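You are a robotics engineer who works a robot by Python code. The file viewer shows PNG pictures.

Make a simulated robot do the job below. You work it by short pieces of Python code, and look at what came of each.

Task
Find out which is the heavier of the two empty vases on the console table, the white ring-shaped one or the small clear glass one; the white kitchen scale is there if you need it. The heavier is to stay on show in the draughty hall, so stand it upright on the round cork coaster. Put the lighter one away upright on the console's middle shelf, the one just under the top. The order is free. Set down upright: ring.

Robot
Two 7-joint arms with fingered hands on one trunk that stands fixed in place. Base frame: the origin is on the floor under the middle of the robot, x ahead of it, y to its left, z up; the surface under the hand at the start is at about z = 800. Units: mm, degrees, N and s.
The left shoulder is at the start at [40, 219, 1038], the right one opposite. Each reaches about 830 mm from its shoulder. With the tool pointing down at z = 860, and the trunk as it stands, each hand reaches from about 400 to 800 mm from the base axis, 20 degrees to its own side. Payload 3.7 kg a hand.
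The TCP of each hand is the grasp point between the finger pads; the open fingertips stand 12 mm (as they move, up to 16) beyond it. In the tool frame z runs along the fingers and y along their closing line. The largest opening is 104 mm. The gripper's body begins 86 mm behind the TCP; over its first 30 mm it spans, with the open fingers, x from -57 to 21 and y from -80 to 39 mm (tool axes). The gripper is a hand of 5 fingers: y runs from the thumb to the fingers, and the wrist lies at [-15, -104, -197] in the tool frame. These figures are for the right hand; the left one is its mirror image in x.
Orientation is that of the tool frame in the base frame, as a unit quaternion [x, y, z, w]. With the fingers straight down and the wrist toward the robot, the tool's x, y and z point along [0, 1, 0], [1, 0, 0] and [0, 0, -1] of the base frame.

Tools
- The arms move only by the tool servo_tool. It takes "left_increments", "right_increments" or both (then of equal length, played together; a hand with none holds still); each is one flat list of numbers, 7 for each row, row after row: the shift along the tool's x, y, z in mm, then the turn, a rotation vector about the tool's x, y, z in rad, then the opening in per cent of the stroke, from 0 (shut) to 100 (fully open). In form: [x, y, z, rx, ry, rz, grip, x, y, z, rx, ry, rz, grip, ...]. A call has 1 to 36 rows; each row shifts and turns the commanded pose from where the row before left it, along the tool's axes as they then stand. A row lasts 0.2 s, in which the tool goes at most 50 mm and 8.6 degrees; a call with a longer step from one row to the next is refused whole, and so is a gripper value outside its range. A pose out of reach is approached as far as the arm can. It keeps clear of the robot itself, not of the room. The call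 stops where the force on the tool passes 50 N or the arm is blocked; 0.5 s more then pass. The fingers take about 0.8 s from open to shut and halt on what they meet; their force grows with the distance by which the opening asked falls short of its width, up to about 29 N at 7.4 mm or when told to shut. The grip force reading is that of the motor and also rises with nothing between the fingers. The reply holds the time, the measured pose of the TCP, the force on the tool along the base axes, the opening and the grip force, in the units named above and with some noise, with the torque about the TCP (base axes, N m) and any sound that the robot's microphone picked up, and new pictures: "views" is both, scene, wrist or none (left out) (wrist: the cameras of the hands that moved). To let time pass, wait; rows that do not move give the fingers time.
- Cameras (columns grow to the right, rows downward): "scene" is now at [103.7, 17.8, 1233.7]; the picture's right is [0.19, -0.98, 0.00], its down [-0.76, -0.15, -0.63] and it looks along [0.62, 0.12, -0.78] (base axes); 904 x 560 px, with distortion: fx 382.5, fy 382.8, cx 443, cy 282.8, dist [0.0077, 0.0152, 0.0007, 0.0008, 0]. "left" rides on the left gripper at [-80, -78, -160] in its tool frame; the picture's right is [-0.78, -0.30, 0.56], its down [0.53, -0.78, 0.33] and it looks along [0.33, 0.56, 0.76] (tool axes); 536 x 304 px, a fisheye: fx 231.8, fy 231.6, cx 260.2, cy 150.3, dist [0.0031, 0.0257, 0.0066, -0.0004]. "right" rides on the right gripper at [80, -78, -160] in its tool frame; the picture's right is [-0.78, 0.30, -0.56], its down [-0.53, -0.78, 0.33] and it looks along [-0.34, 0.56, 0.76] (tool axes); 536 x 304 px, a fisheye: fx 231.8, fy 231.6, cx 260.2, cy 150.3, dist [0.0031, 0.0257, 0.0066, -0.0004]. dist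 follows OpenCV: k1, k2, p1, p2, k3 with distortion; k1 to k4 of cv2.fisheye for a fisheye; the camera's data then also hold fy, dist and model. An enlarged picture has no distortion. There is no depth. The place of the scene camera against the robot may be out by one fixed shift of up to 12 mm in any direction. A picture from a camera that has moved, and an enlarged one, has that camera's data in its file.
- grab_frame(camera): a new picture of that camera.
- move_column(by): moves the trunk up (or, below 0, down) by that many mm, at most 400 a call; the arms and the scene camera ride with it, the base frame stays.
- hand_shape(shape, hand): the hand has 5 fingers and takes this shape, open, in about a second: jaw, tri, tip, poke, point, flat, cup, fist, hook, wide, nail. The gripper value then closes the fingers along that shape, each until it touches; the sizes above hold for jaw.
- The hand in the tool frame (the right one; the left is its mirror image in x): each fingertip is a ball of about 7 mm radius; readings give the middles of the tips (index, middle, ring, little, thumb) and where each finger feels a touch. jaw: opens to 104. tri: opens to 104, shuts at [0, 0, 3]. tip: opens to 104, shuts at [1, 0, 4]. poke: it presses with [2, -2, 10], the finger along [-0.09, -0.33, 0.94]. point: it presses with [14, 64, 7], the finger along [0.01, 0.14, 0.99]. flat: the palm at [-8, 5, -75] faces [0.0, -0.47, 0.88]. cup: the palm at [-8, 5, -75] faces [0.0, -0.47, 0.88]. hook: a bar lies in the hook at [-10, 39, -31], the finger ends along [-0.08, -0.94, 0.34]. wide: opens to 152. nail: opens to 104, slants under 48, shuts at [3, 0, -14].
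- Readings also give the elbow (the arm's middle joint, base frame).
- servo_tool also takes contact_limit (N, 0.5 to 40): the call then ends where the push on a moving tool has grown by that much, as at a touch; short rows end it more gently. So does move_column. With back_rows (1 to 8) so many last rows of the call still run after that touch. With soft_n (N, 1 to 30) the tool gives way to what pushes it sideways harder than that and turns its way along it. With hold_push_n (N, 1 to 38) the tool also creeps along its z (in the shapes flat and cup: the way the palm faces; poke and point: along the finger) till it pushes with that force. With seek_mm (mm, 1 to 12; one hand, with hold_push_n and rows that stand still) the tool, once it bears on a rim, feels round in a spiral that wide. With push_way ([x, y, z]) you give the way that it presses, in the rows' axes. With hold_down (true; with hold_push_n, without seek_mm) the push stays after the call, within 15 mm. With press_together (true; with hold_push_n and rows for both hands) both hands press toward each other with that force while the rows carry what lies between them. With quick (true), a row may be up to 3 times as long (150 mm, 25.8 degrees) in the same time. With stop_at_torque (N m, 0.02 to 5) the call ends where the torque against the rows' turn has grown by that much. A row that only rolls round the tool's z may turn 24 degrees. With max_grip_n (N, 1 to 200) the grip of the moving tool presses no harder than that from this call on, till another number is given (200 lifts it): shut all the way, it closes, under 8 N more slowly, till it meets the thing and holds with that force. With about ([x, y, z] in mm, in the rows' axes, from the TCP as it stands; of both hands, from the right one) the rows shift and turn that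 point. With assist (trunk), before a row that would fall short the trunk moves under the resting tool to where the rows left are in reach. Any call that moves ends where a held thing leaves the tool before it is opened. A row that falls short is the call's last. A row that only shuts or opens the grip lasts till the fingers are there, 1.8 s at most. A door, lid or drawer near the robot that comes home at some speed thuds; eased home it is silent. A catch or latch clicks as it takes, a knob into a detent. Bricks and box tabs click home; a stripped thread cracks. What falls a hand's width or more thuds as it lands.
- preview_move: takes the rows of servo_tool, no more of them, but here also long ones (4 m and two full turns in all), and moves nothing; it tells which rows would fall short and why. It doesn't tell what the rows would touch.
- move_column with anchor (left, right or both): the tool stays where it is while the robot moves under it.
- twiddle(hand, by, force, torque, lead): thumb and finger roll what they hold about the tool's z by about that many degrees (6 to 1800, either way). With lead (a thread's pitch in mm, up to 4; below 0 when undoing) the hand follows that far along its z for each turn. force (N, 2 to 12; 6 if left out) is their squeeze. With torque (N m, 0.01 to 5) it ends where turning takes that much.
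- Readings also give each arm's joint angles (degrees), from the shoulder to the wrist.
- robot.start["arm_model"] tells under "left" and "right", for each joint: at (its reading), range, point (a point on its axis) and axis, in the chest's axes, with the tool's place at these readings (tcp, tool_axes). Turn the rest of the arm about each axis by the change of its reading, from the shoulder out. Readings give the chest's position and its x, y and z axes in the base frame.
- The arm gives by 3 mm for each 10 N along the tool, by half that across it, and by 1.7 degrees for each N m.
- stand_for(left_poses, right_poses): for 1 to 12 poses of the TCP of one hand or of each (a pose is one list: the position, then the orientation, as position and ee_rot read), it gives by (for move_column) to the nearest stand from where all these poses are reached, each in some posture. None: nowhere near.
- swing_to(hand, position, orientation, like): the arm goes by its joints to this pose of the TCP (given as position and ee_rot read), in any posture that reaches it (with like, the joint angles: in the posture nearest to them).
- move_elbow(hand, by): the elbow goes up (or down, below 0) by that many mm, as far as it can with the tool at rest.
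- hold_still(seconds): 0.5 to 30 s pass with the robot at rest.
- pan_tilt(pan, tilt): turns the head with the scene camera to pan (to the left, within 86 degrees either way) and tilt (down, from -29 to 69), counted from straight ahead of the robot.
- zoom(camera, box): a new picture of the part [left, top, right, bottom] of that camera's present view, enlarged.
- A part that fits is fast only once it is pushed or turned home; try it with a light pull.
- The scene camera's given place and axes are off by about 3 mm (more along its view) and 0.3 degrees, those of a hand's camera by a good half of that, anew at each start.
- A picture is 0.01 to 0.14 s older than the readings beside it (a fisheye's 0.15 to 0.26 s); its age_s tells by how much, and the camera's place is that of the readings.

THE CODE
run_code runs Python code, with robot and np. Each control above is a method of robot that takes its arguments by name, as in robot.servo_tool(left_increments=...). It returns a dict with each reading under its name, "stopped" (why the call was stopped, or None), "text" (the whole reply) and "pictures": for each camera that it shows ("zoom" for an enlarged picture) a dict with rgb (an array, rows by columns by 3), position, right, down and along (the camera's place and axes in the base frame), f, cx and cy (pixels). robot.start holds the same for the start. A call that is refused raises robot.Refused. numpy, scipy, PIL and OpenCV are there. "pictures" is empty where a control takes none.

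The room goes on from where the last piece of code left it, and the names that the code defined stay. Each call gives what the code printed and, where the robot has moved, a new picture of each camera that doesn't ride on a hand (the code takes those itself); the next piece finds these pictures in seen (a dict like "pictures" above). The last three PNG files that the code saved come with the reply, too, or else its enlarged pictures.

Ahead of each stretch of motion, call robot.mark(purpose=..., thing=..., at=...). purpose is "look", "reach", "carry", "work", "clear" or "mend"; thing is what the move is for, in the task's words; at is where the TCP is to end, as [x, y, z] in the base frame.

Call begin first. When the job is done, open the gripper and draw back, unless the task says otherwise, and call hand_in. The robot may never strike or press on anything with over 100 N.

Request:
begin()

```text
The code runs in /workdir/runs/start0.
time_s: 0.0
left_position: [435.0, 337.8, 1115.3]
left_ee_rot: [0.707, 0.707, -0.002, 0.0]
left_ft_force: [-0.3, -0.1, -0.1]
left_moment: [0.0, -0.03, 0.0]
left_gripper_width: 103.7
left_finger_force: 0.1
left_shape: jaw
left_fingertips: [[-6.6, 57.7, 3.6], [10.5, 59.8, 4.1], [27.8, 60.3, 0.3], [42.4, 57.4, -18.9], [-0.4, -59.3, 2.0]]
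left_joint angles: [97.6, 58.1, -40.9, 100.6, 78.2, -115.2, 33.3]
left_elbow: [215.2, 481.3, 1079.1]
right_position: [426.6, -18.6, 1117.2]
right_ee_rot: [0.707, 0.707, -0.001, 0.0]
right_ft_force: [-1.0, -0.4, 0.2]
right_moment: [0.01, -0.01, 0.02]
right_gripper_width: 103.7
right_finger_force: 0.0
right_shape: jaw
right_fingertips: [[5.8, 58.2, 2.4], [-11.1, 58.6, 4.9], [-27.8, 59.2, -0.1], [-43.4, 57.3, -18.8], [0.1, -59.4, 1.9]]
right_joint angles: [122.3, 19.5, -74.2, 96.9, -92.8, 104.6, -103.5]
right_elbow: [293.4, -305.7, 1204.0]
trunk travel left (down, up): [-275.0, 196.0]
chest position: [0.4, 2.2, 1037.2]
chest axes: [[1.0, 0.0, -0.0013], [0.0, 1.0, -0.0014], [0.0013, 0.0014, 1.0]]
head pan, tilt: [11.1, 51.0]
at 0 s; pictures: scene
```

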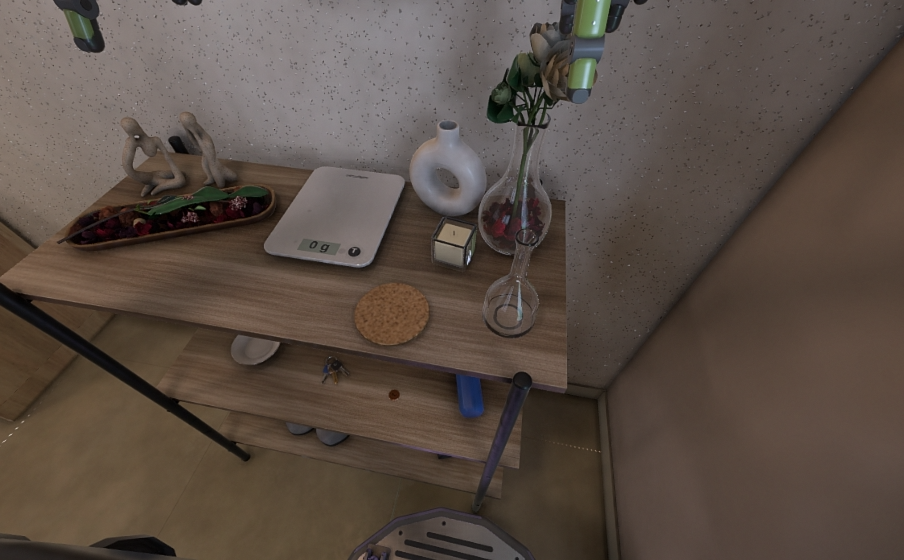

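```python
import numpy as np, cv2
from PIL import Image
s=robot.start
print(s.keys())
p=s['pictures']['scene']
print({k:v for k,v in p.items() if k!='rgb'})
print(s['arm_model'])
z1=robot.zoom(camera='scene',box=[390,100,590,350])
z2=robot.zoom(camera='scene',box=[240,140,440,360])
z3=robot.zoom(camera='scene',box=[140,300,580,520])
print(z1['text'])
```

```text
dict_keys(['stopped', 'text', 'time_s', 'left_position', 'left_ee_rot', 'left_ft_force', 'left_moment', 'left_gripper_width', 'left_finger_force', 'left_shape', 'left_fingertips', 'left_joint angles', 'left_elbow', 'right_position', 'right_ee_rot', 'right_ft_force', 'right_moment', 'right_gripper_width', 'right_finger_force', 'right_shape', 'right_fingertips', 'right_joint angles', 'right_elbow', 'trunk travel left (down, up)', 'chest position', 'chest axes', 'head pan, tilt', 'pictures', 'arm_model'])
{'position': array([ 103.7,   17.8, 1233.7]), 'right': array([ 0.1917, -0.9815,  0.0011]), 'down': array([-0.7631, -0.1498, -0.6286]), 'along': array([ 0.6171,  0.1197, -0.7777]), 'f': 382.5, 'cx': 443.0, 'cy': 282.8, 'fy': 382.8, 'dist': array([0.0077, 0.0152, 0.0007, 0.0008, 0.    ]), 'model': 'radial', 'age_s': 0.074}
{'left': {'at': [97.61, 58.06, -40.95, 100.61, 78.22, -115.24, 33.32], 'range': [[-66.0, 170.0], [-23.0, 147.0], [-147.0, 147.0], [2.0, 144.0], [-164.0, 164.0], [-115.0, 115.0], [-172.0, 172.0]], 'point': [[38.6, 149.2, 0.9], [38.6, 217.7, 0.9], [88.5, 298.4, 7.8], [213.9, 479.9, 40.2], [258.3, 448.6, 119.2], [327.1, 349.4, 277.5], [360.3, 349.5, 233.6]], 'axis': [[0.0, -1.0, -0.0014], [-0.1338, -0.0014, 0.991], [-0.5242, -0.8485, -0.0719], [0.7229, -0.3988, -0.5643], [-0.3459, 0.4982, -0.7951], [-0.438, -0.8351, -0.3327], [-0.6031, -0.0014, 0.7977]], 'slides': [False, False, False, False, False,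 False, False], 'tcp': [431.9, 334.8, 80.4], 'tool_axes': [[-0.0002, 1.0, 0.0017], [1.0, 0.0002, 0.0016], [0.0016, 0.0017, -1.0]]}, 'right': {'at': [122.27, 19.47, -74.24, 96.89, -92.8, 104.58, -103.49], 'range': [[-66.0, 170.0], [-23.0, 147.0], [-147.0, 147.0], [2.0, 144.0], [-164.0, 164.0], [-115.0, 115.0], [-172.0, 172.0]], 'point': [[38.6, -152.1, 0.4], [38.6, -220.6, 0.3], [114.4, -252.4, 48.3], [293.8, -308.4, 168.2], [312.6, -224.7, 211.0], [318.4, -37.5, 278.4], [351.6, -37.4, 234.5]], 'axis': [[0.0, -1.0, -0.0014], [0.535, 0.0012, -0.8448], [0.7965, -0.334, 0.504], [-0.5914, -0.2571, 0.7643], [0.0291, 0.9404, 0.3389], [-0.776, 0.235, -0.5854], [0.6025, 0.0013, -0.7981]], 'slides': [False, False, False, False, False, False, False], 'tcp': [423.1, -22.2, 81.3], 'tool_axes': [[0.0007, 1.0, 0.0022], [1.0, -0.0007, 0.0008], [0.0008, 0.0022, -1.0]]}}
2.26 times; it has an f, cx and cy of its own
at 0 s; pictures: 002_zoom.png, 003_zoom.png, 004_zoom.png
```

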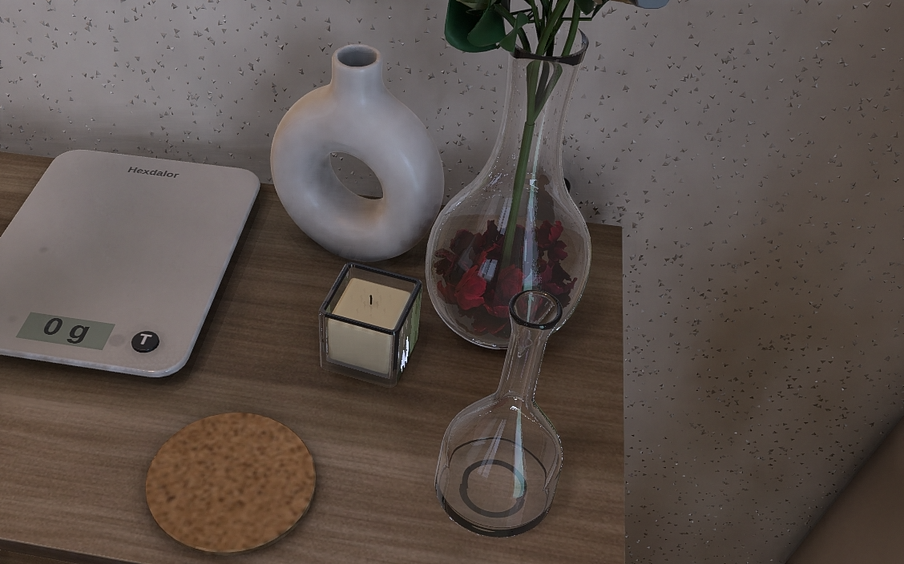

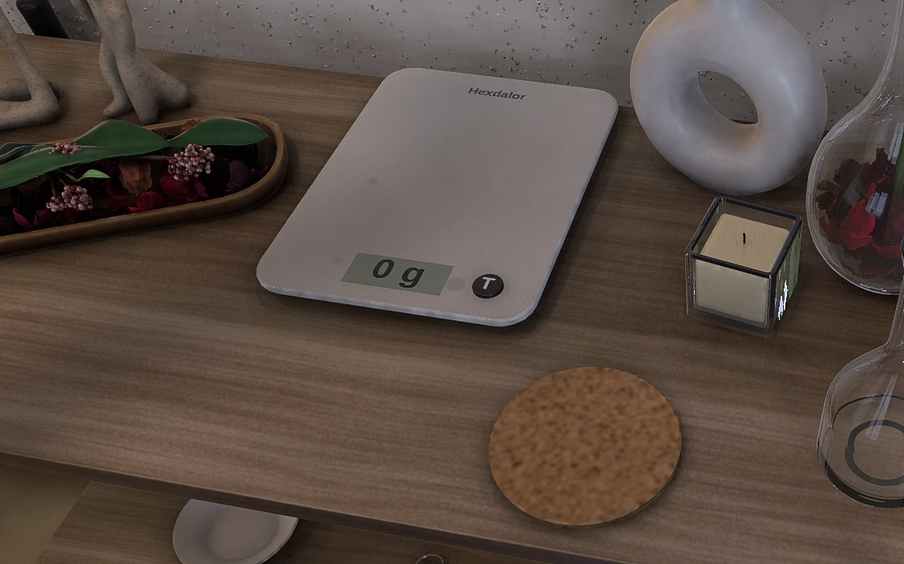

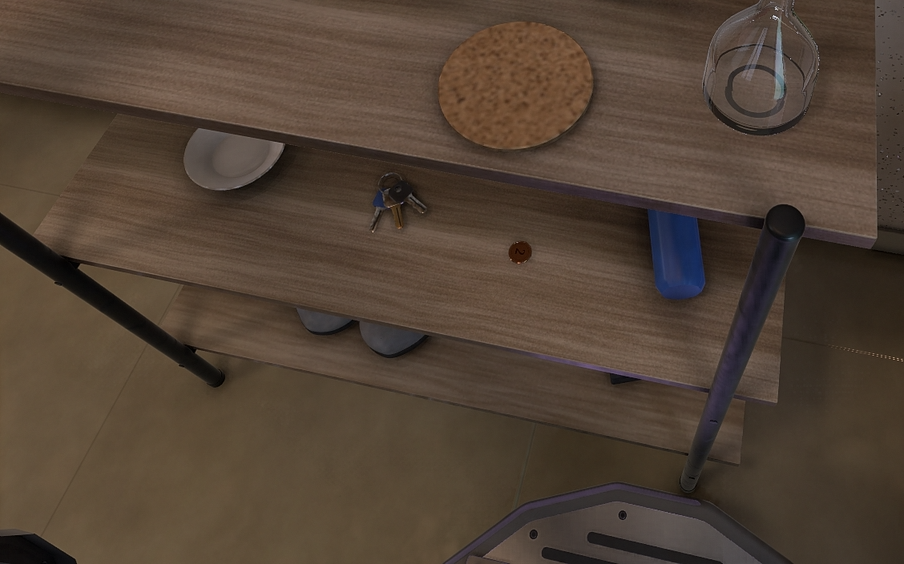

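```python
L0=robot.grab_frame(camera='left')['pictures']['left']
R0=robot.grab_frame(camera='right')['pictures']['right']
S0=robot.grab_frame(camera='scene')['pictures']['scene']
for q in (L0,R0,S0): print({k:v for k,v in q.items() if k!='rgb'})
def save(p,name,scale=1):
    im=Image.fromarray(p['rgb'] if isinstance(p,dict) else p)
    if scale!=1: im=im.resize((int(im.width*scale),int(im.height*scale)),Image.LANCZOS)
    im.save(name)
save(L0,'L0.png',2);save(R0,'R0.png',2)
def ray(p,u,v):
    fx=p['f'];fy=p.get('fy',fx)
    K=np.array([[fx,0,p['cx']],[0,fy,p['cy']],[0,0,1.]])
    pt=np.array([[[u,v]]],float)
    d=p.get('dist')
    if d is None: x,y=(u-p['cx'])/fx,(v-p['cy'])/fy
    elif p.get('model')=='radial': x,y=cv2.undistortPoints(pt,K,np.array(d,float))[0,0]
    else: x,y=cv2.fisheye.undistortPoints(pt,K,np.array(d,float).reshape(4,1))[0,0]
    r=x*np.array(p['right'])+y*np.array(p['down'])+np.array(p['along'])
    return np.array(p['position'],float),r/np.linalg.norm(r)
def proj(p,P):
    P=np.atleast_2d(np.array(P,float))
    fx=p['f'];fy=p.get('fy',fx)
    K=np.array([[fx,0,p['cx']],[0,fy,p['cy']],[0,0,1.]])
    Q=(P-np.array(p['position']))@np.array([p['right'],p['down'],p['along']]).T
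    d=p.get('dist')
    if d is None: return np.c_[Q[:,0]/Q[:,2]*fx+p['cx'],Q[:,1]/Q[:,2]*fy+p['cy']]
    if p.get('model')=='radial': return cv2.projectPoints(Q,np.zeros(3),np.zeros(3),K,np.array(d,float))[0][:,0]
    return cv2.fisheye.projectPoints(Q.reshape(-1,1,3),np.zeros(3),np.zeros(3),K,np.array(d,float).reshape(4,1))[0][:,0]
def onz(p,u,v,z):
    o,r=ray(p,u,v); return o+r*(z-o[2])/r[2]
def tri(*obs):
    A=np.zeros((3,3));b=np.zeros(3);rs=[ray(*o) for o in obs]
    for o,r in rs:
        M=np.eye(3)-np.outer(r,r);A+=M;b+=M@o
    P=np.linalg.solve(A,b)
    return P,[round(float(np.linalg.norm(np.cross(P-o,r))),1) for o,r in rs]
np.set_printoptions(precision=1,suppress=True)
for n,(u,v) in dict(coaster=(392,313),tr=(566,388),br=(565,200),fl=(1,280),scalefl=(265,250),scalefr=(365,268),scalebr=(404,178),scalebl=(318,168),glass=(510,315),ring=(450,208)).items():
    print(n,onz(S0,u,v,800))
```

```text
{'position': array([ 357.2,  258.1, 1276.1]), 'right': array([-0.2988, -0.7766, -0.5547]), 'down': array([-0.7764,  0.5358, -0.3319]), 'along': array([ 0.5549,  0.3314, -0.763 ]), 'f': 231.8, 'cx': 260.2, 'cy': 150.3, 'fy': 231.6, 'dist': array([ 0.0031,  0.0257,  0.0066, -0.0004]), 'model': 'fisheye', 'age_s': 0.219}
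{'position': array([ 349.1,   61.5, 1276.5]), 'right': array([ 0.2952, -0.7765,  0.5567]), 'down': array([-0.7785, -0.5332, -0.331 ]), 'along': array([ 0.5539, -0.3357, -0.7619]), 'f': 231.8, 'cx': 260.2, 'cy': 150.3, 'fy': 231.6, 'dist': array([ 0.0031,  0.0257,  0.0066, -0.0004]), 'model': 'fisheye', 'age_s': 0.198}
{'position': array([ 103.7,   17.8, 1233.7]), 'right': array([ 0.1917, -0.9815,  0.0011]), 'down': array([-0.7631, -0.1498, -0.6286]), 'along': array([ 0.6171,  0.1197, -0.7777]), 'f': 382.5, 'cx': 443.0, 'cy': 282.8, 'fy': 382.8, 'dist': array([0.0077, 0.0152, 0.0007, 0.0008, 0.    ]), 'model': 'radial', 'age_s': 0.074}
coaster [382.2 142.9 800. ]
tr [318.1 -90.  800. ]
br [673.6 -90.6 800. ]
fl [332.5 702.  800. ]
scalefl [459.  370.3 800. ]
scalefr [453.3 205.2 800. ]
scalebr [681.1 204.6 800. ]
scalebl [679.7 374.6 800. ]
glass [410.1 -16.  800. ]
ring [613.5 104.6 800. ]
at 0 s; pictures: L0.png, R0.png
```

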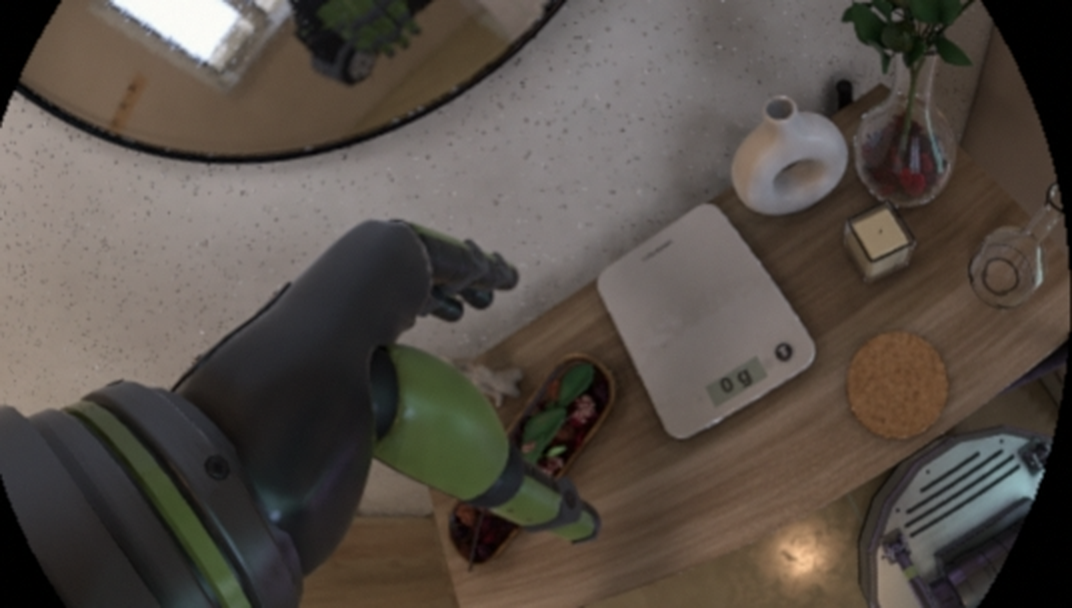

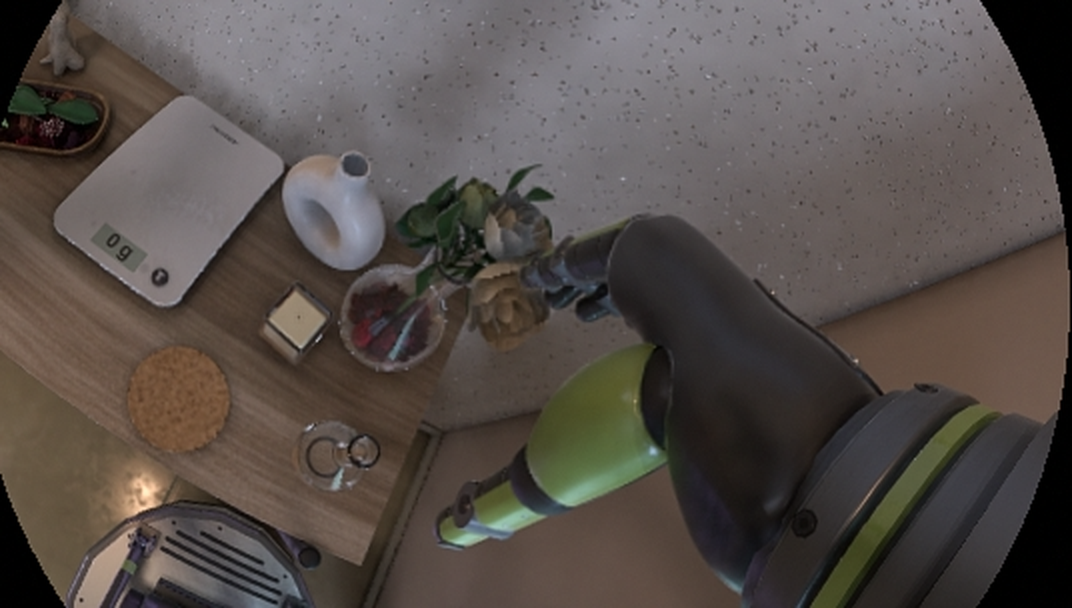

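```python
ZS_ring=robot.zoom(camera='scene',box=[380,110,530,230])['pictures']['zoom']
ZR_ring=robot.zoom(camera='right',box=[120,60,220,150])['pictures']['zoom']
ZL_ring=robot.zoom(camera='left',box=[345,30,445,120])['pictures']['zoom']
for q in (ZS_ring,ZR_ring,ZL_ring): print(q['rgb'].shape,{k:v for k,v in q.items() if k!='rgb'})
```

```text
(564, 904, 3) {'position': array([ 103.7,   17.8, 1233.7]), 'right': array([ 0.2, -1. ,  0. ]), 'down': array([-0.8, -0.1, -0.6]), 'along': array([ 0.6,  0.1, -0.8]), 'f': 1803.0, 'cx': 395.5, 'cy': 812.7, 'age_s': 0.074}
(536, 536, 3) {'position': array([ 349.1,   61.5, 1276.5]), 'right': array([ 0.3, -0.8,  0.6]), 'down': array([-0.8, -0.5, -0.3]), 'along': array([ 0.6, -0.3, -0.8]), 'f': 970.9, 'cx': 705.9, 'cy': 495.9, 'age_s': 0.198}
(536, 536, 3) {'position': array([ 357.2,  258.1, 1276.1]), 'right': array([-0.3, -0.8, -0.6]), 'down': array([-0.8,  0.5, -0.3]), 'along': array([ 0.6,  0.3, -0.8]), 'f': 731.2, 'cx': -281.6, 'cy': 584.3, 'age_s': 0.219}
at 0 s; pictures: 008_zoom.png, 009_zoom.png, 010_zoom.png
```

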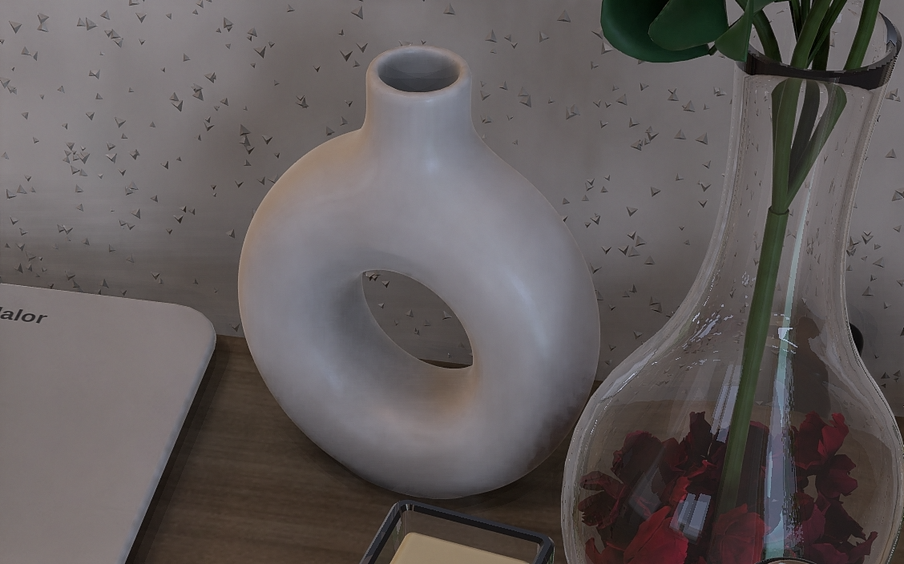

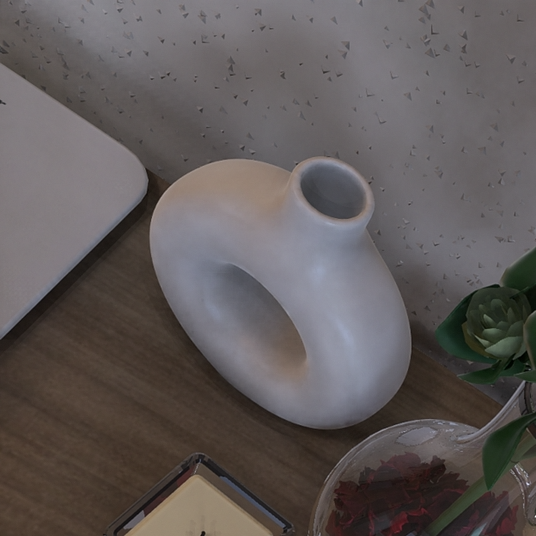

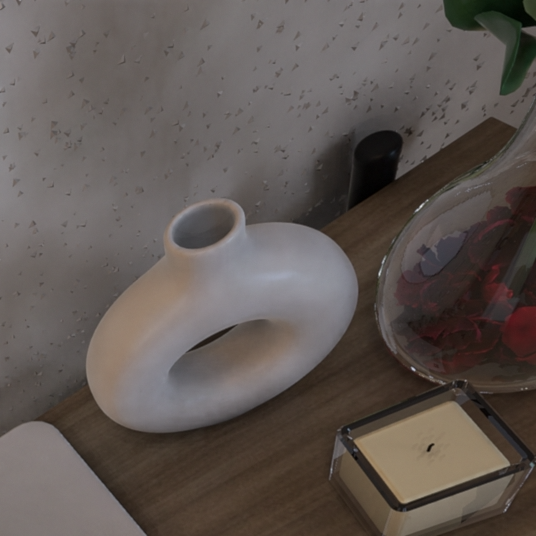

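```python
ZS_gl=robot.zoom(camera='scene',box=[440,220,590,345])['pictures']['zoom']
ZR_gl=robot.zoom(camera='right',box=[125,190,215,265])['pictures']['zoom']
ZL_gl=robot.zoom(camera='left',box=[465,80,535,165])['pictures']['zoom']
for q in (ZS_gl,ZR_gl,ZL_gl): print(q['rgb'].shape,{k:v for k,v in q.items() if k!='rgb'})
```

```text
(564, 904, 3) {'position': array([ 103.7,   17.8, 1233.7]), 'right': array([ 0.2, -1. ,  0. ]), 'down': array([-0.8, -0.1, -0.6]), 'along': array([ 0.6,  0.1, -0.8]), 'f': 1727.7, 'cx': 127.4, 'cy': 283.4, 'age_s': 0.074}
(536, 536, 3) {'position': array([ 349.1,   61.5, 1276.5]), 'right': array([ 0.3, -0.8,  0.6]), 'down': array([-0.8, -0.5, -0.3]), 'along': array([ 0.6, -0.3, -0.8]), 'f': 1030.3, 'cx': 741.5, 'cy': -137.2, 'age_s': 0.198}
(536, 536, 3) {'position': array([ 357.2,  258.1, 1276.1]), 'right': array([-0.3, -0.8, -0.6]), 'down': array([-0.8,  0.5, -0.3]), 'along': array([ 0.6,  0.3, -0.8]), 'f': 125.0, 'cx': 267.8, 'cy': 267.8, 'age_s': 0.219}
at 0 s; pictures: 011_zoom.png, 012_zoom.png, 013_zoom.png
```

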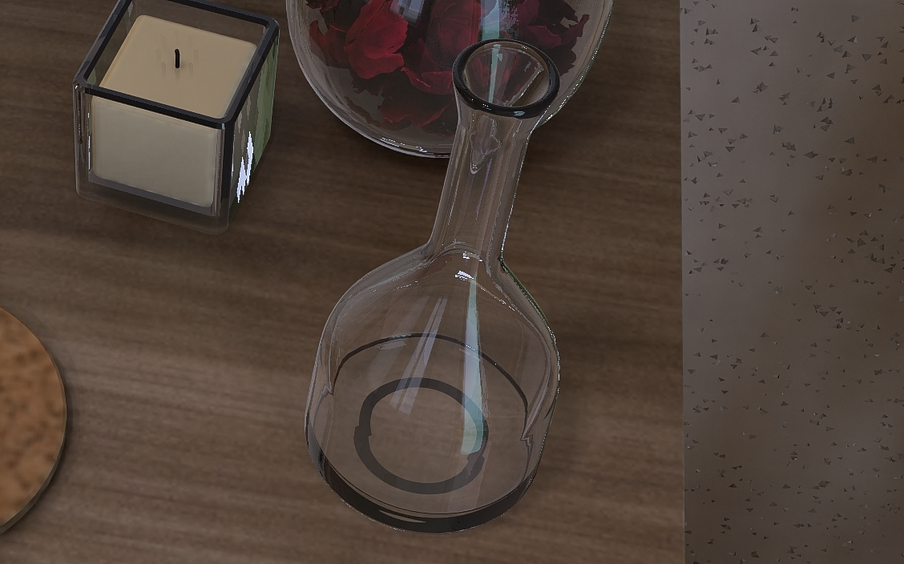

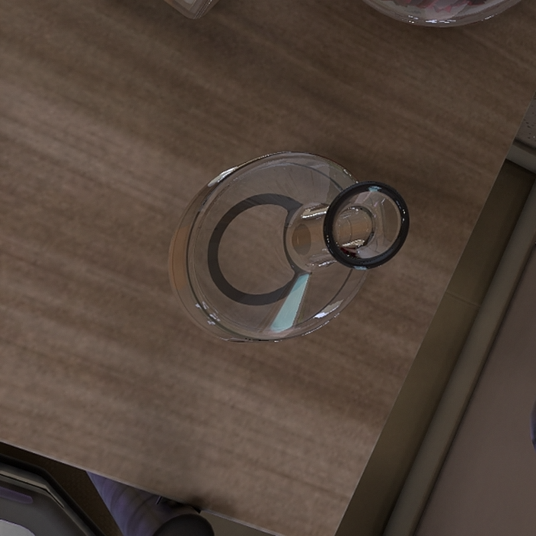

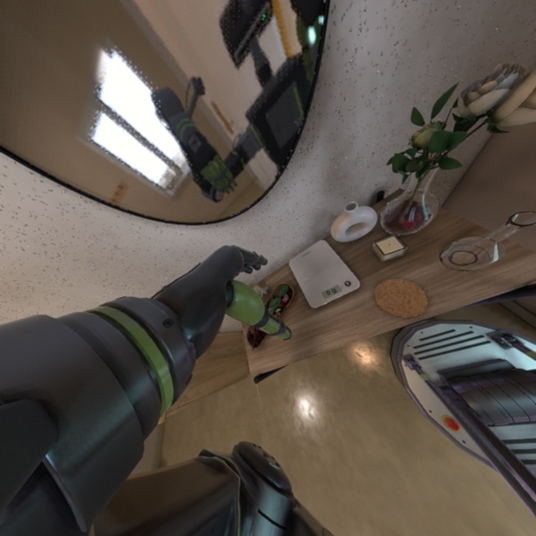

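```python
def h(u,v): return ((u+.5)/2-.5,(v+.5)/2-.5)
print('ring top',tri((ZS_ring,418.5,70),(ZR_ring,332,189),(ZL_ring,205,225)),tri((ZR_ring,332,189),(ZL_ring,205,225)))
print('wick',tri((ZS_gl,177,66),(ZL_ring,429,451),(R0,*h(298,317))),tri((ZL_ring,429,451),(R0,*h(298,317))))
print('glass top',tri((ZS_gl,506,78),(ZR_gl,366,225)))
print('glass base',tri((ZS_gl,421,436),(ZR_gl,260,249)))
print('coaster',tri((S0,392,313),(L0,*h(897,385)),(R0,*h(178,398))),tri((L0,*h(897,385)),(R0,*h(178,398))))
print('T',tri((S0,354,251),(L0,*h(784,352)),(R0,*h(160,277))),tri((L0,*h(784,352)),(R0,*h(160,277))))
print('table corner front right',tri((S0,566.5,388),(R0,*h(361,565))))
print('table corner back right',tri((S0,565,200),(ZL_ring,491,117)))
print('leg top',tri((S0,522,381),(R0,*h(309,557))))
ZR_sc=robot.zoom(camera='right',box=[20,40,150,160])['pictures']['zoom']
ZL_sc=robot.zoom(camera='left',box=[290,95,415,225])['pictures']['zoom']
ZS_sc=robot.zoom(camera='scene',box=[250,155,440,280])['pictures']['zoom']
```

```text
ring top (array([601.4, 109.2, 956.3]), [1.5, 0.8, 0.9]) (array([600.9, 109.9, 956.3]), [0.2, 0.2])
wick (array([497. ,  79.6, 851.1]), [1.4, 0.8, 1.4]) (array([495.9,  80.8, 854. ]), [0.6, 0.6])
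glass top (array([400.7, -11.5, 954.8]), [1.5, 1.5])
glass base (array([400. , -10.9, 809.1]), [2.0, 2.0])
coaster (array([377.7, 141.8, 807.6]), [1.0, 0.5, 1.4]) (array([377.5, 142.4, 812.1]), [0.1, 0.1])
T (array([461.4, 220.4, 825.7]), [0.2, 0.4, 0.2]) (array([461.4, 220.3, 826.2]), [0.3, 0.3])
table corner front right (array([316.4, -88.3, 802.9]), [1.5, 1.5])
table corner back right (array([662.7, -87.6, 806.3]), [1.9, 1.9])
leg top (array([305.4, -33.3, 822.4]), [1.9, 1.9])
at 0 s; pictures: 014_zoom.png, 015_zoom.png, 016_zoom.png
```

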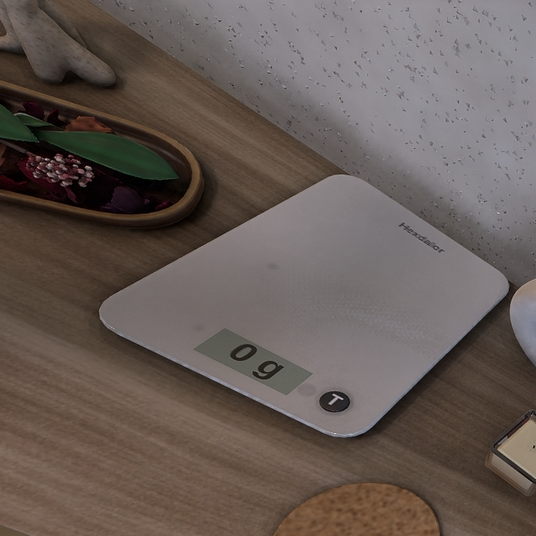

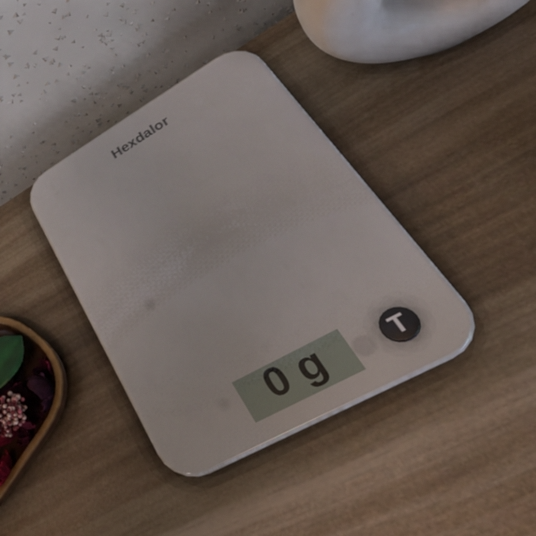

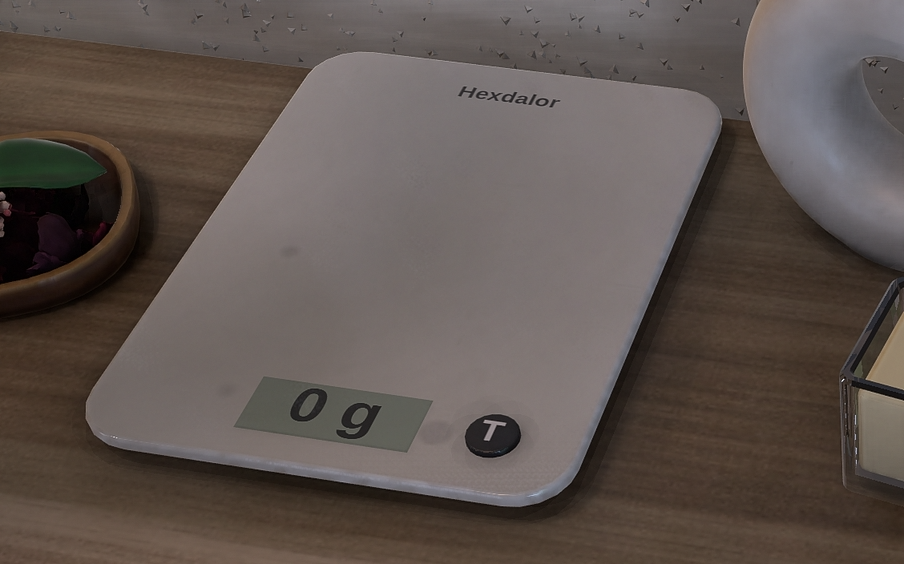

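```python
for n,a,b,c in [('dispTL',(264,376),(224,328),(232,382)),('dispTR',(433,400),(311,373),(338,329)),('dispBR',(408,452),(287,395),(365,369)),('dispBL',(234,427),(194,349),(256,422)),('spot',(290,251),(272,266),(150,304)),('H',(463,92),(403,226),(114,154))]:
    print(n,tri((ZS_sc,*a),(ZR_sc,*b),(ZL_sc,*c)),tri((ZR_sc,*b),(ZL_sc,*c)))
for uv in [(340,52),(705,92),(540,498),(100,430)]: print(onz(ZS_sc,*uv,823))
# shelf
print('shelf front right corner / front-left, assuming x = 316')
def onx(p,u,v,x):
    o,r=ray(p,u,v); return o+r*(x-o[0])/r[0]
def ony(p,u,v,y):
    o,r=ray(p,u,v); return o+r*(y-o[1])/r[1]
Zsh=z3['pictures']['zoom']
print(onx(Zsh,779,398,317),ony(Zsh,779,398,-88), onx(Zsh,742,459,317),ony(Zsh,742,459,-88),onx(Zsh,877,238,317),onx(Zsh,875,249,317))
Za=robot.zoom(camera='scene',box=[420,350,600,520])['pictures']['zoom']
Zb=robot.zoom(camera='scene',box=[130,300,330,470])['pictures']['zoom']
Zc=robot.zoom(camera='scene',box=[300,330,500,460])['pictures']['zoom']
```

```text
dispTL (array([472.3, 304. , 825.4]), [0.5, 0.2, 0.7]) (array([472.2, 303.5, 826.4]), [0.4, 0.4])
dispTR (array([471.9, 244.8, 826.1]), [0.4, 0.6, 0.4]) (array([471.4, 244.7, 828.1]), [0.2, 0.2])
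dispBR (array([449.5, 245.2, 823.9]), [0.0, 0.1, 0.1]) (array([449.5, 245.2, 823.9]), [0.1, 0.1])
dispBL (array([449.3, 304.3, 824.3]), [0.8, 0.2, 0.6]) (array([449.4, 303.7, 825.2]), [0.0, 0.0])
spot (array([533.2, 321. , 825.8]), [0.5, 0.2, 0.6]) (array([533.1, 320.6, 826.5]), [0.3, 0.3])
H (array([634.3, 292.7, 825.5]), [0.7, 1.0, 0.4]) (array([636.2, 293.3, 822.1]), [0.0, 0.0])
[654.3 353.3 823. ]
[656.8 201.5 823. ]
[439.5 197.3 823. ]
[440.2 348.3 823. ]
shelf front right corner / front-left, assuming x = 316
[317.  -90.  446.4] [313.1 -88.  460.9] [317.  -89.9 161.8] [313.2 -88.  180.8] [317.  -90.6 802.6] [317.  -93.  788.1]
at 0 s; pictures: 017_zoom.png, 018_zoom.png, 019_zoom.png
```

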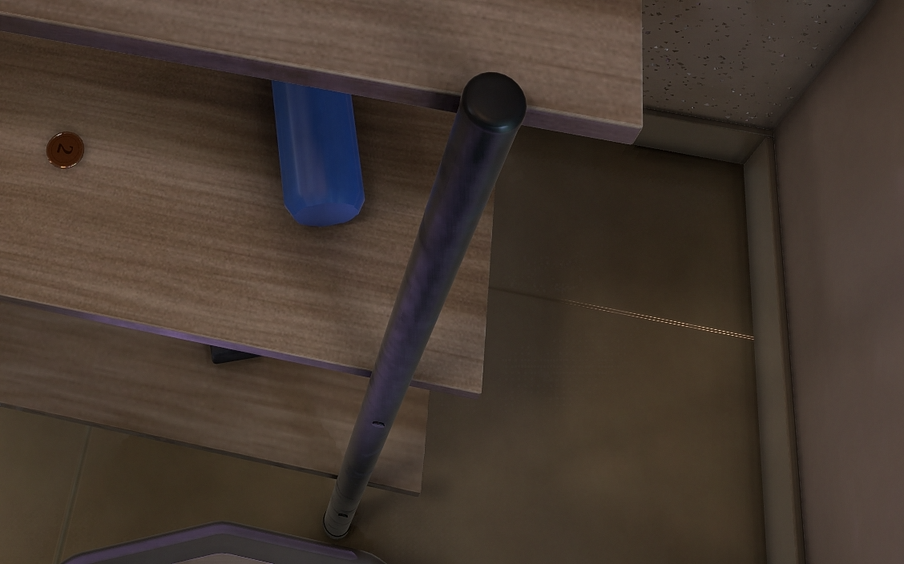

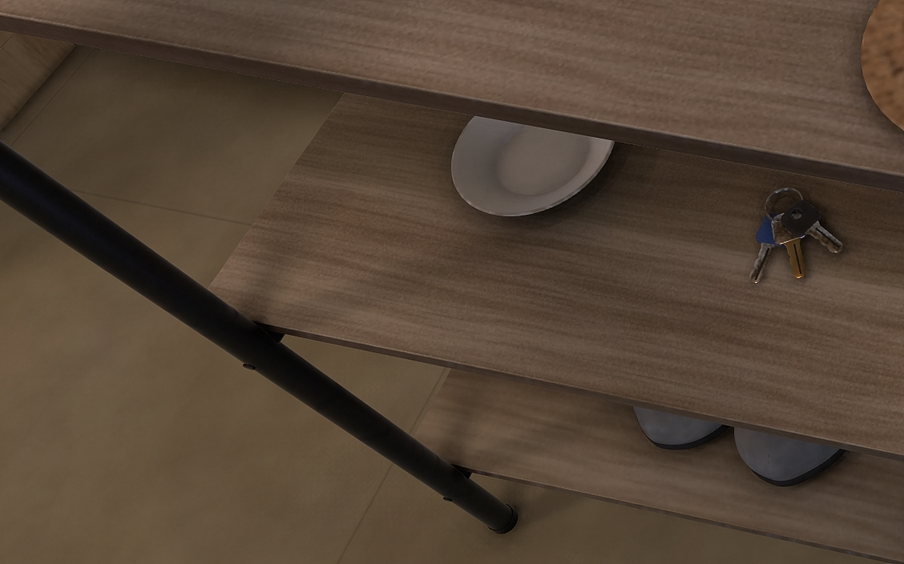

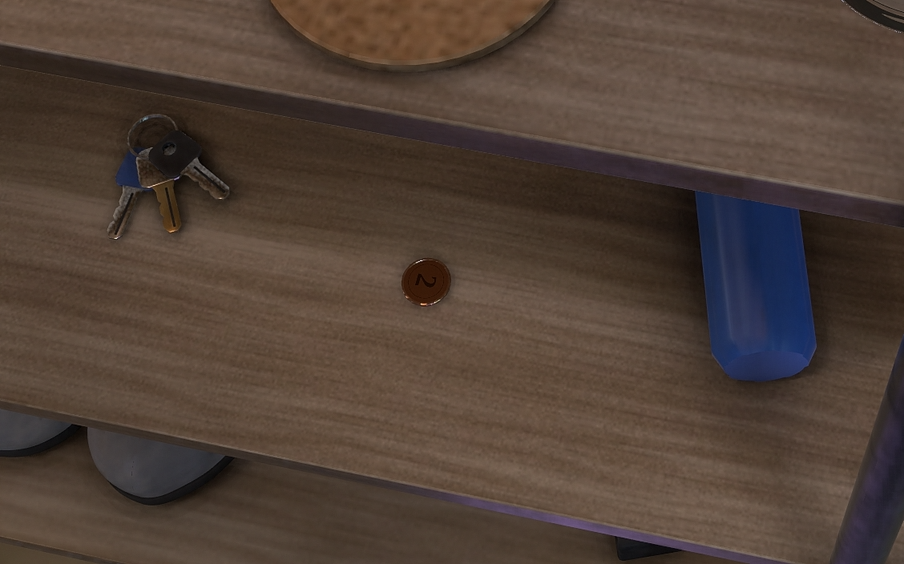

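```python
from scipy.optimize import least_squares
sil={'S':(ZS_ring,[(238,290),(245,235),(270,187),(310,152),(345,134),(500,157),(545,197),(580,252),(598,315),(597,365),(560,440),(510,482),(440,499),(380,487),(320,448),(275,398),(248,345)]),
'R':(ZR_ring,[(150,238),(158,200),(190,172),(235,159),(275,164),(385,265),(405,305),(412,345),(400,387),(368,418),(330,429),(290,421),(240,393),(195,345),(162,290)]),
'L':(ZL_ring,[(86,370),(95,330),(125,290),(155,266),(275,222),(310,227),(342,250),(358,290),(345,335),(305,377),(250,410),(200,427),(155,433),(115,423),(95,400)])}
hole={'S':(ZS_ring,[(375,270),(410,277),(445,300),(468,335),(363,290),(380,328),(410,355),(450,367)])}
def tsd(P,q):
    cx,cy,cz,a,R,r,k,e=q
    n=np.array([np.cos(a),np.sin(a),0]);t=np.array([-np.sin(a),np.cos(a),0])
    D=P-np.array([cx,cy,cz]);dn=D@n;rho=np.hypot(D@t,D[:,2]/e)
    return np.hypot(rho-R,dn/k)-r
def res(q):
    out=[]
    for dct in (sil,hole):
      for k,(p,pts) in dct.items():
        for uv in pts:
            o,r=ray(p,*uv);ts=np.arange(300,800,0.5)
            out.append(tsd(o+ts[:,None]*r,q).min())
    return np.array(out)
f=least_squares(res,[601,109,868,0,42,21,1,1],x_scale=[1,1,1,.02,1,1,.03,.02],diff_step=None)
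print(np.round(f.x,3).tolist(),np.degrees(f.x[3]),np.abs(f.fun).max(),f.fun.std())
# neck
for p,a,b in [(ZS_ring,(366,95),(472,95)),(ZR_ring,(291,178),(372,215))]:
    d=np.linalg.norm(np.array([601,109,950])-p['position'])
    ra,rb=ray(p,*a)[1],ray(p,*b)[1]; print('neck dia',np.arccos(ra@rb)*d)
def axis_pt(p,u,v,c):
    o,r=ray(p,u,v); t=((np.array(c)-o[:2])@r[:2])/(r[:2]@r[:2]); P=o+t*r; return round(P[2],1),round(np.linalg.norm(P[:2]-c),1)
print('ring neck',[axis_pt(ZS_ring,*uv,(601.5,109)) for uv in [(366,75),(365,110),(360,130),(471,75),(472,115),(480,137)]])
print('glass',[axis_pt(ZS_gl,*uv,(400.5,-11)) for uv in [(452,72),(560,85),(457,115),(529,135),(443,190),(514,200),(430,243),(500,258),(380,267),(530,298),(330,315),(556,345),(305,420),(553,420)]])
for n,uv in dict(keysL=(322,383),keysR=(351,376),keysB=(332,356),coin=(394,394),dishF=(250,365),dishR=(279,345),dishL=(231,350),case=(471,417),shelfFL=(157,386)).items(): print(n,onz(S0,*uv,455))
print('left leg',onx(S0,172,405,305),onx(S0,10,300,305),onz(S0,245,458,0))
print('wall corner',onz(S0,607,393,80),onz(S0,618,555,80))
print('front edge',[onz(S0,*uv,803) for uv in [(566.5,387),(400,357),(200,325),(50,298)]])
print('base',tri((S0,443,508),(R0,*h(178,501))))
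```

```text
[602.879, 108.687, 867.21, -0.242, 43.099, 19.736, 1.234, 1.034] -13.877063951420805 1.7017998779044525 0.736380718135908
neck dia 31.657427607396556
neck dia 30.826701086458716
ring neck [(np.float64(955.6), np.float64(14.4)), (np.float64(944.5), np.float64(14.8)), (np.float64(938.0), np.float64(16.4)), (np.float64(955.9), np.float64(16.7)), (np.float64(943.2), np.float64(17.5)), (np.float64(936.2), np.float64(20.1))]
glass [(np.float64(954.6), np.float64(10.3)), (np.float64(957.5), np.float64(14.0)), (np.float64(941.2), np.float64(7.2)), (np.float64(939.7), np.float64(10.1)), (np.float64(914.9), np.float64(6.7)), (np.float64(917.0), np.float64(10.6)), (np.float64(894.4), np.float64(7.2)), (np.float64(894.9), np.float64(10.9)), (np.float64(881.9), np.float64(18.6)), (np.float64(883.3), np.float64(20.9)), (np.float64(859.5), np.float64(29.7)), (np.float64(868.9), np.float64(30.7)), (np.float64(808.3), np.float64(32.4)), (np.float64(838.0), np.float64(36.1))]
keysL [398.9 340.7 455. ]
keysR [426.2 284.8 455. ]
keysB [464.2 343.6 455. ]
coin [404.7 181.6 455. ]
dishF [408.7 514.  455. ]
dishR [467.7 474.1 455. ]
dishL [435.  575.3 455. ]
case [387.9  14.4 455. ]
shelfFL [327.3 682.  455. ]
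left leg [305.  653.2 418.9] [305.  660.7 799.5] [303.  663.3   0. ]
wall corner [ 682.5 -394.5   80. ] [ 263.7 -387.2   80. ]
front edge [array([318. , -89.8, 803. ]), array([318.1, 114. , 803. ]), array([313.3, 385.9, 803. ]), array([315.7, 608.8, 803. ])]
base (array([238.8,  85.9, 384.1]), [44.8, 44.8])
at 0 s; pictures: none, as the robot has not moved
```

```python
from scipy.spatial.transform import Rotation as Rot, Slerp
print('leaf',tri((S0,487,116),(R0,*h(397,230)),(L0,*h(843,17))))
print('rear leg',onz(ZL_ring,379,146,822),onz(S0,175,140,822))
def Rlp(yaw,pitch):
    a,b=np.radians([yaw,pitch])
    z=np.array([np.cos(a)*np.cos(b),np.sin(a)*np.cos(b),-np.sin(b)])
    y=np.array([-np.sin(a),np.cos(a),0]); x=np.cross(y,z)
    return Rot.from_matrix(np.c_[x,y,z])
last=robot.start
def cur(r=None,hand='left'):
    r=r or last
    return np.array(r[hand+'_position'],float),Rot.from_quat(r[hand+'_ee_rot'])
def to_rows(P0,Q0,poses):
    rows=[];P,Q=P0,Q0
    for Pn,Qn,g in poses:
        rows+=list(Q.inv().apply(Pn-P))+list((Q.inv()*Qn).as_rotvec())+[float(np.clip(g,0,100))]
        P,Q=Pn,Qn
    return [float(x) for x in rows]
def path(P0,Q0,g0,wps,v=30.,w=6.,blend=25.,ease=True):
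    """smooth path through waypoints (P,Q,g); v mm and w deg a row at most"""
    Ps=[np.array(P0,float)]+[np.array(x[0],float) for x in wps];Qs=[Q0]+[x[1] for x in wps];gs=[g0]+[x[2] for x in wps]
    T=[0.]
    for i in range(1,len(Ps)):
        T.append(T[-1]+max(np.linalg.norm(Ps[i]-Ps[i-1])/v,np.degrees((Qs[i-1].inv()*Qs[i]).magnitude())/w,1e-3))
    T=np.array(T);sl=Slerp(T,Rot.concatenate(Qs));Ps=np.array(Ps)
    n=int(np.ceil(T[-1]+(1.5 if ease else 0)))
    if ease and n>=3:
        wt=np.ones(n);wt[0]=.5;wt[-1]=.35
        if n>=5: wt[-2]=.7
    else: wt=np.ones(n)
    ts=np.cumsum(wt)/wt.sum()*T[-1];out=[]
    for t in ts:
        t=min(t,T[-1]);hw=min(blend/v,t,T[-1]-t);tt=np.linspace(t-hw,t+hw,9)
        P=np.array([np.interp(tt,T,Ps[:,k]).mean() for k in range(3)])
        out.append((P,sl(t),float(np.interp(t,T,gs))))
    return out
P0,Q0=cur()
ps=path(P0,Q0,100,[((570,200,1010),Rlp(-100,45),65),((602,109,946),Rlp(-100,45),65)])
r=robot.preview_move(left_increments=to_rows(P0,Q0,ps));print(len(ps),r)
for P,y,pt in [((602,109,946),-100,45),((590,275,968),-90,45),((400,-11,935),-90,30),((378,142,950),-95,35),((250,390,950),-60,35),((250,390,610),-50,35),((385,400,595),-50,35)]:
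    print(P,robot.stand_for(left_poses=[list(map(float,P))+list(map(float,Rlp(y,pt).as_quat()))]))
```

```text
leaf (array([ 559.2,   49.9, 1009.1]), [10.6, 21.0, 30.7])
rear leg [677.1 -36.6 822. ] [681.8 664.4 822. ]
14 {'stopped': None, 'text': 'every row is in reach\nleft fingertips at the last pose, as now bent (base frame): [[657.0, 92.0, 949.0], [660.0, 103.0, 937.0], [664.0, 118.0, 927.0], [665.0, 142.0, 930.0], [543.0, 117.0, 945.0]]', 'every row is in reach': '', 'left fingertips at the last pose, as now bent (base frame)': [[657.0, 92.0, 949.0], [660.0, 103.0, 937.0], [664.0, 118.0, 927.0], [665.0, 142.0, 930.0], [543.0, 117.0, 945.0]], 'pictures': {}}
(602, 109, 946) {'stopped': None, 'text': 'by: 0.0', 'by': 0.0, 'pictures': {}}
(590, 275, 968) {'stopped': None, 'text': 'by: 0.0', 'by': 0.0, 'pictures': {}}
(400, -11, 935) {'stopped': None, 'text': 'by: 0.0', 'by': 0.0, 'pictures': {}}
(378, 142, 950) {'stopped': None, 'text': 'by: 0.0', 'by': 0.0, 'pictures': {}}
(250, 390, 950) {'stopped': None, 'text': 'by: 0.0', 'by': 0.0, 'pictures': {}}
(250, 390, 610) {'stopped': None, 'text': 'by: 0.0', 'by': 0.0, 'pictures': {}}
(385, 400, 595) {'stopped': None, 'text': 'by: 0.0', 'by': 0.0, 'pictures': {}}
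at 0 s; pictures: scene
```

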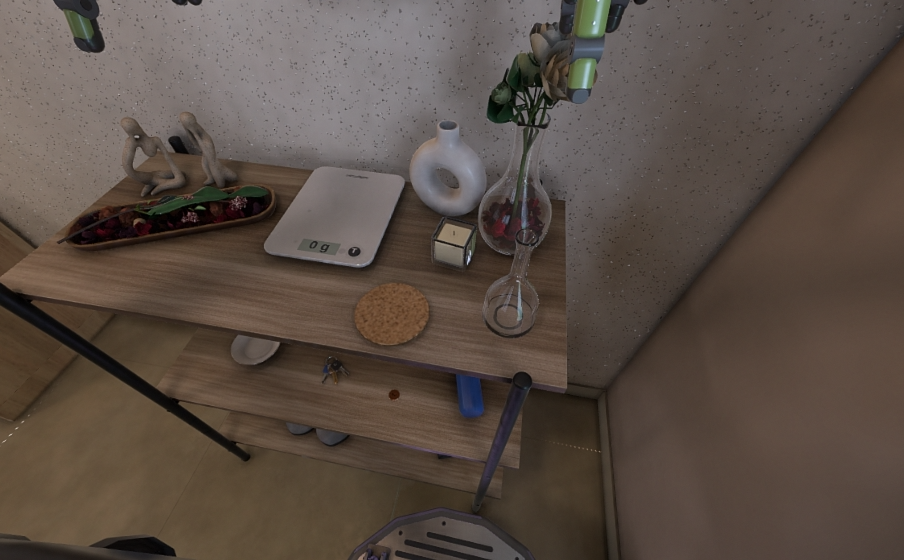

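```python
def show(r):
    global last
    last=r
    print('stopped',r['stopped'])
    for k in ['time_s','left_position','left_ee_rot','left_ft_force','left_moment','left_gripper_width','left_finger_force','left_fingertips','left_joint angles','left_elbow','chest position']: print(k,r.get(k))
    for k in r:
        if k not in robot.start and k!='pictures': print('  *',k,r[k])
RING=np.array([601.5,109,946.])
Qr=Rlp(-100,45)
robot.mark(purpose='reach',thing='white ring-shaped vase',at=RING.tolist())
r=robot.hand_shape(shape='tri',hand='left');show(r)
P0,Q0=cur()
pre=RING-Qr.apply([0,0,60])
ps=path(P0,Q0,100,[(pre,Qr,62)],v=30,w=6.5)
r=robot.servo_tool(left_increments=to_rows(P0,Q0,ps),views='both');show(r)
print(pre)
A1=robot.grab_frame(camera='left')['pictures']['left'];save(A1,'A1.png',2)
```

```text
stopped None
time_s 0.9
left_position [435.4, 337.8, 1114.9]
left_ee_rot [0.707, 0.707, -0.002, 0.0]
left_ft_force [0.1, -0.2, -0.1]
left_moment [0.0, 0.02, -0.02]
left_gripper_width 101.7
left_finger_force 0.1
left_fingertips [[-8.1, 58.0, 2.6], [8.8, 58.7, 4.6], [25.0, -7.9, -49.8], [36.5, -9.7, -55.3], [-0.4, -59.3, 2.0]]
left_joint angles [97.5, 58.1, -41.0, 100.6, 78.2, -115.2, 33.3]
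left_elbow [213.6, 480.8, 1075.9]
chest position [0.5, 2.2, 1037.2]
stopped None
time_s 4.4
left_position [608.1, 148.3, 989.1]
left_ee_rot [0.706, 0.596, -0.293, 0.247]
left_ft_force [0.7, -0.1, -0.5]
left_moment [0.01, 0.0, 0.01]
left_gripper_width 64.2
left_finger_force 0.0
left_fingertips [[-8.0, 39.5, 4.5], [8.8, 39.4, 4.0], [25.2, -6.9, -55.4], [37.1, -8.2, -62.0], [0.3, -39.4, 3.2]]
left_joint angles [75.3, 39.8, -45.9, 76.4, 91.7, -68.7, 34.2]
left_elbow [287.1, 412.9, 980.4]
chest position [1.4, 0.8, 1033.4]
  * left joints allow a turn about the tool's z of [70.0, -100.0]
[608.9 150.8 988.4]
at 4 s; pictures: scene, A1.png
```

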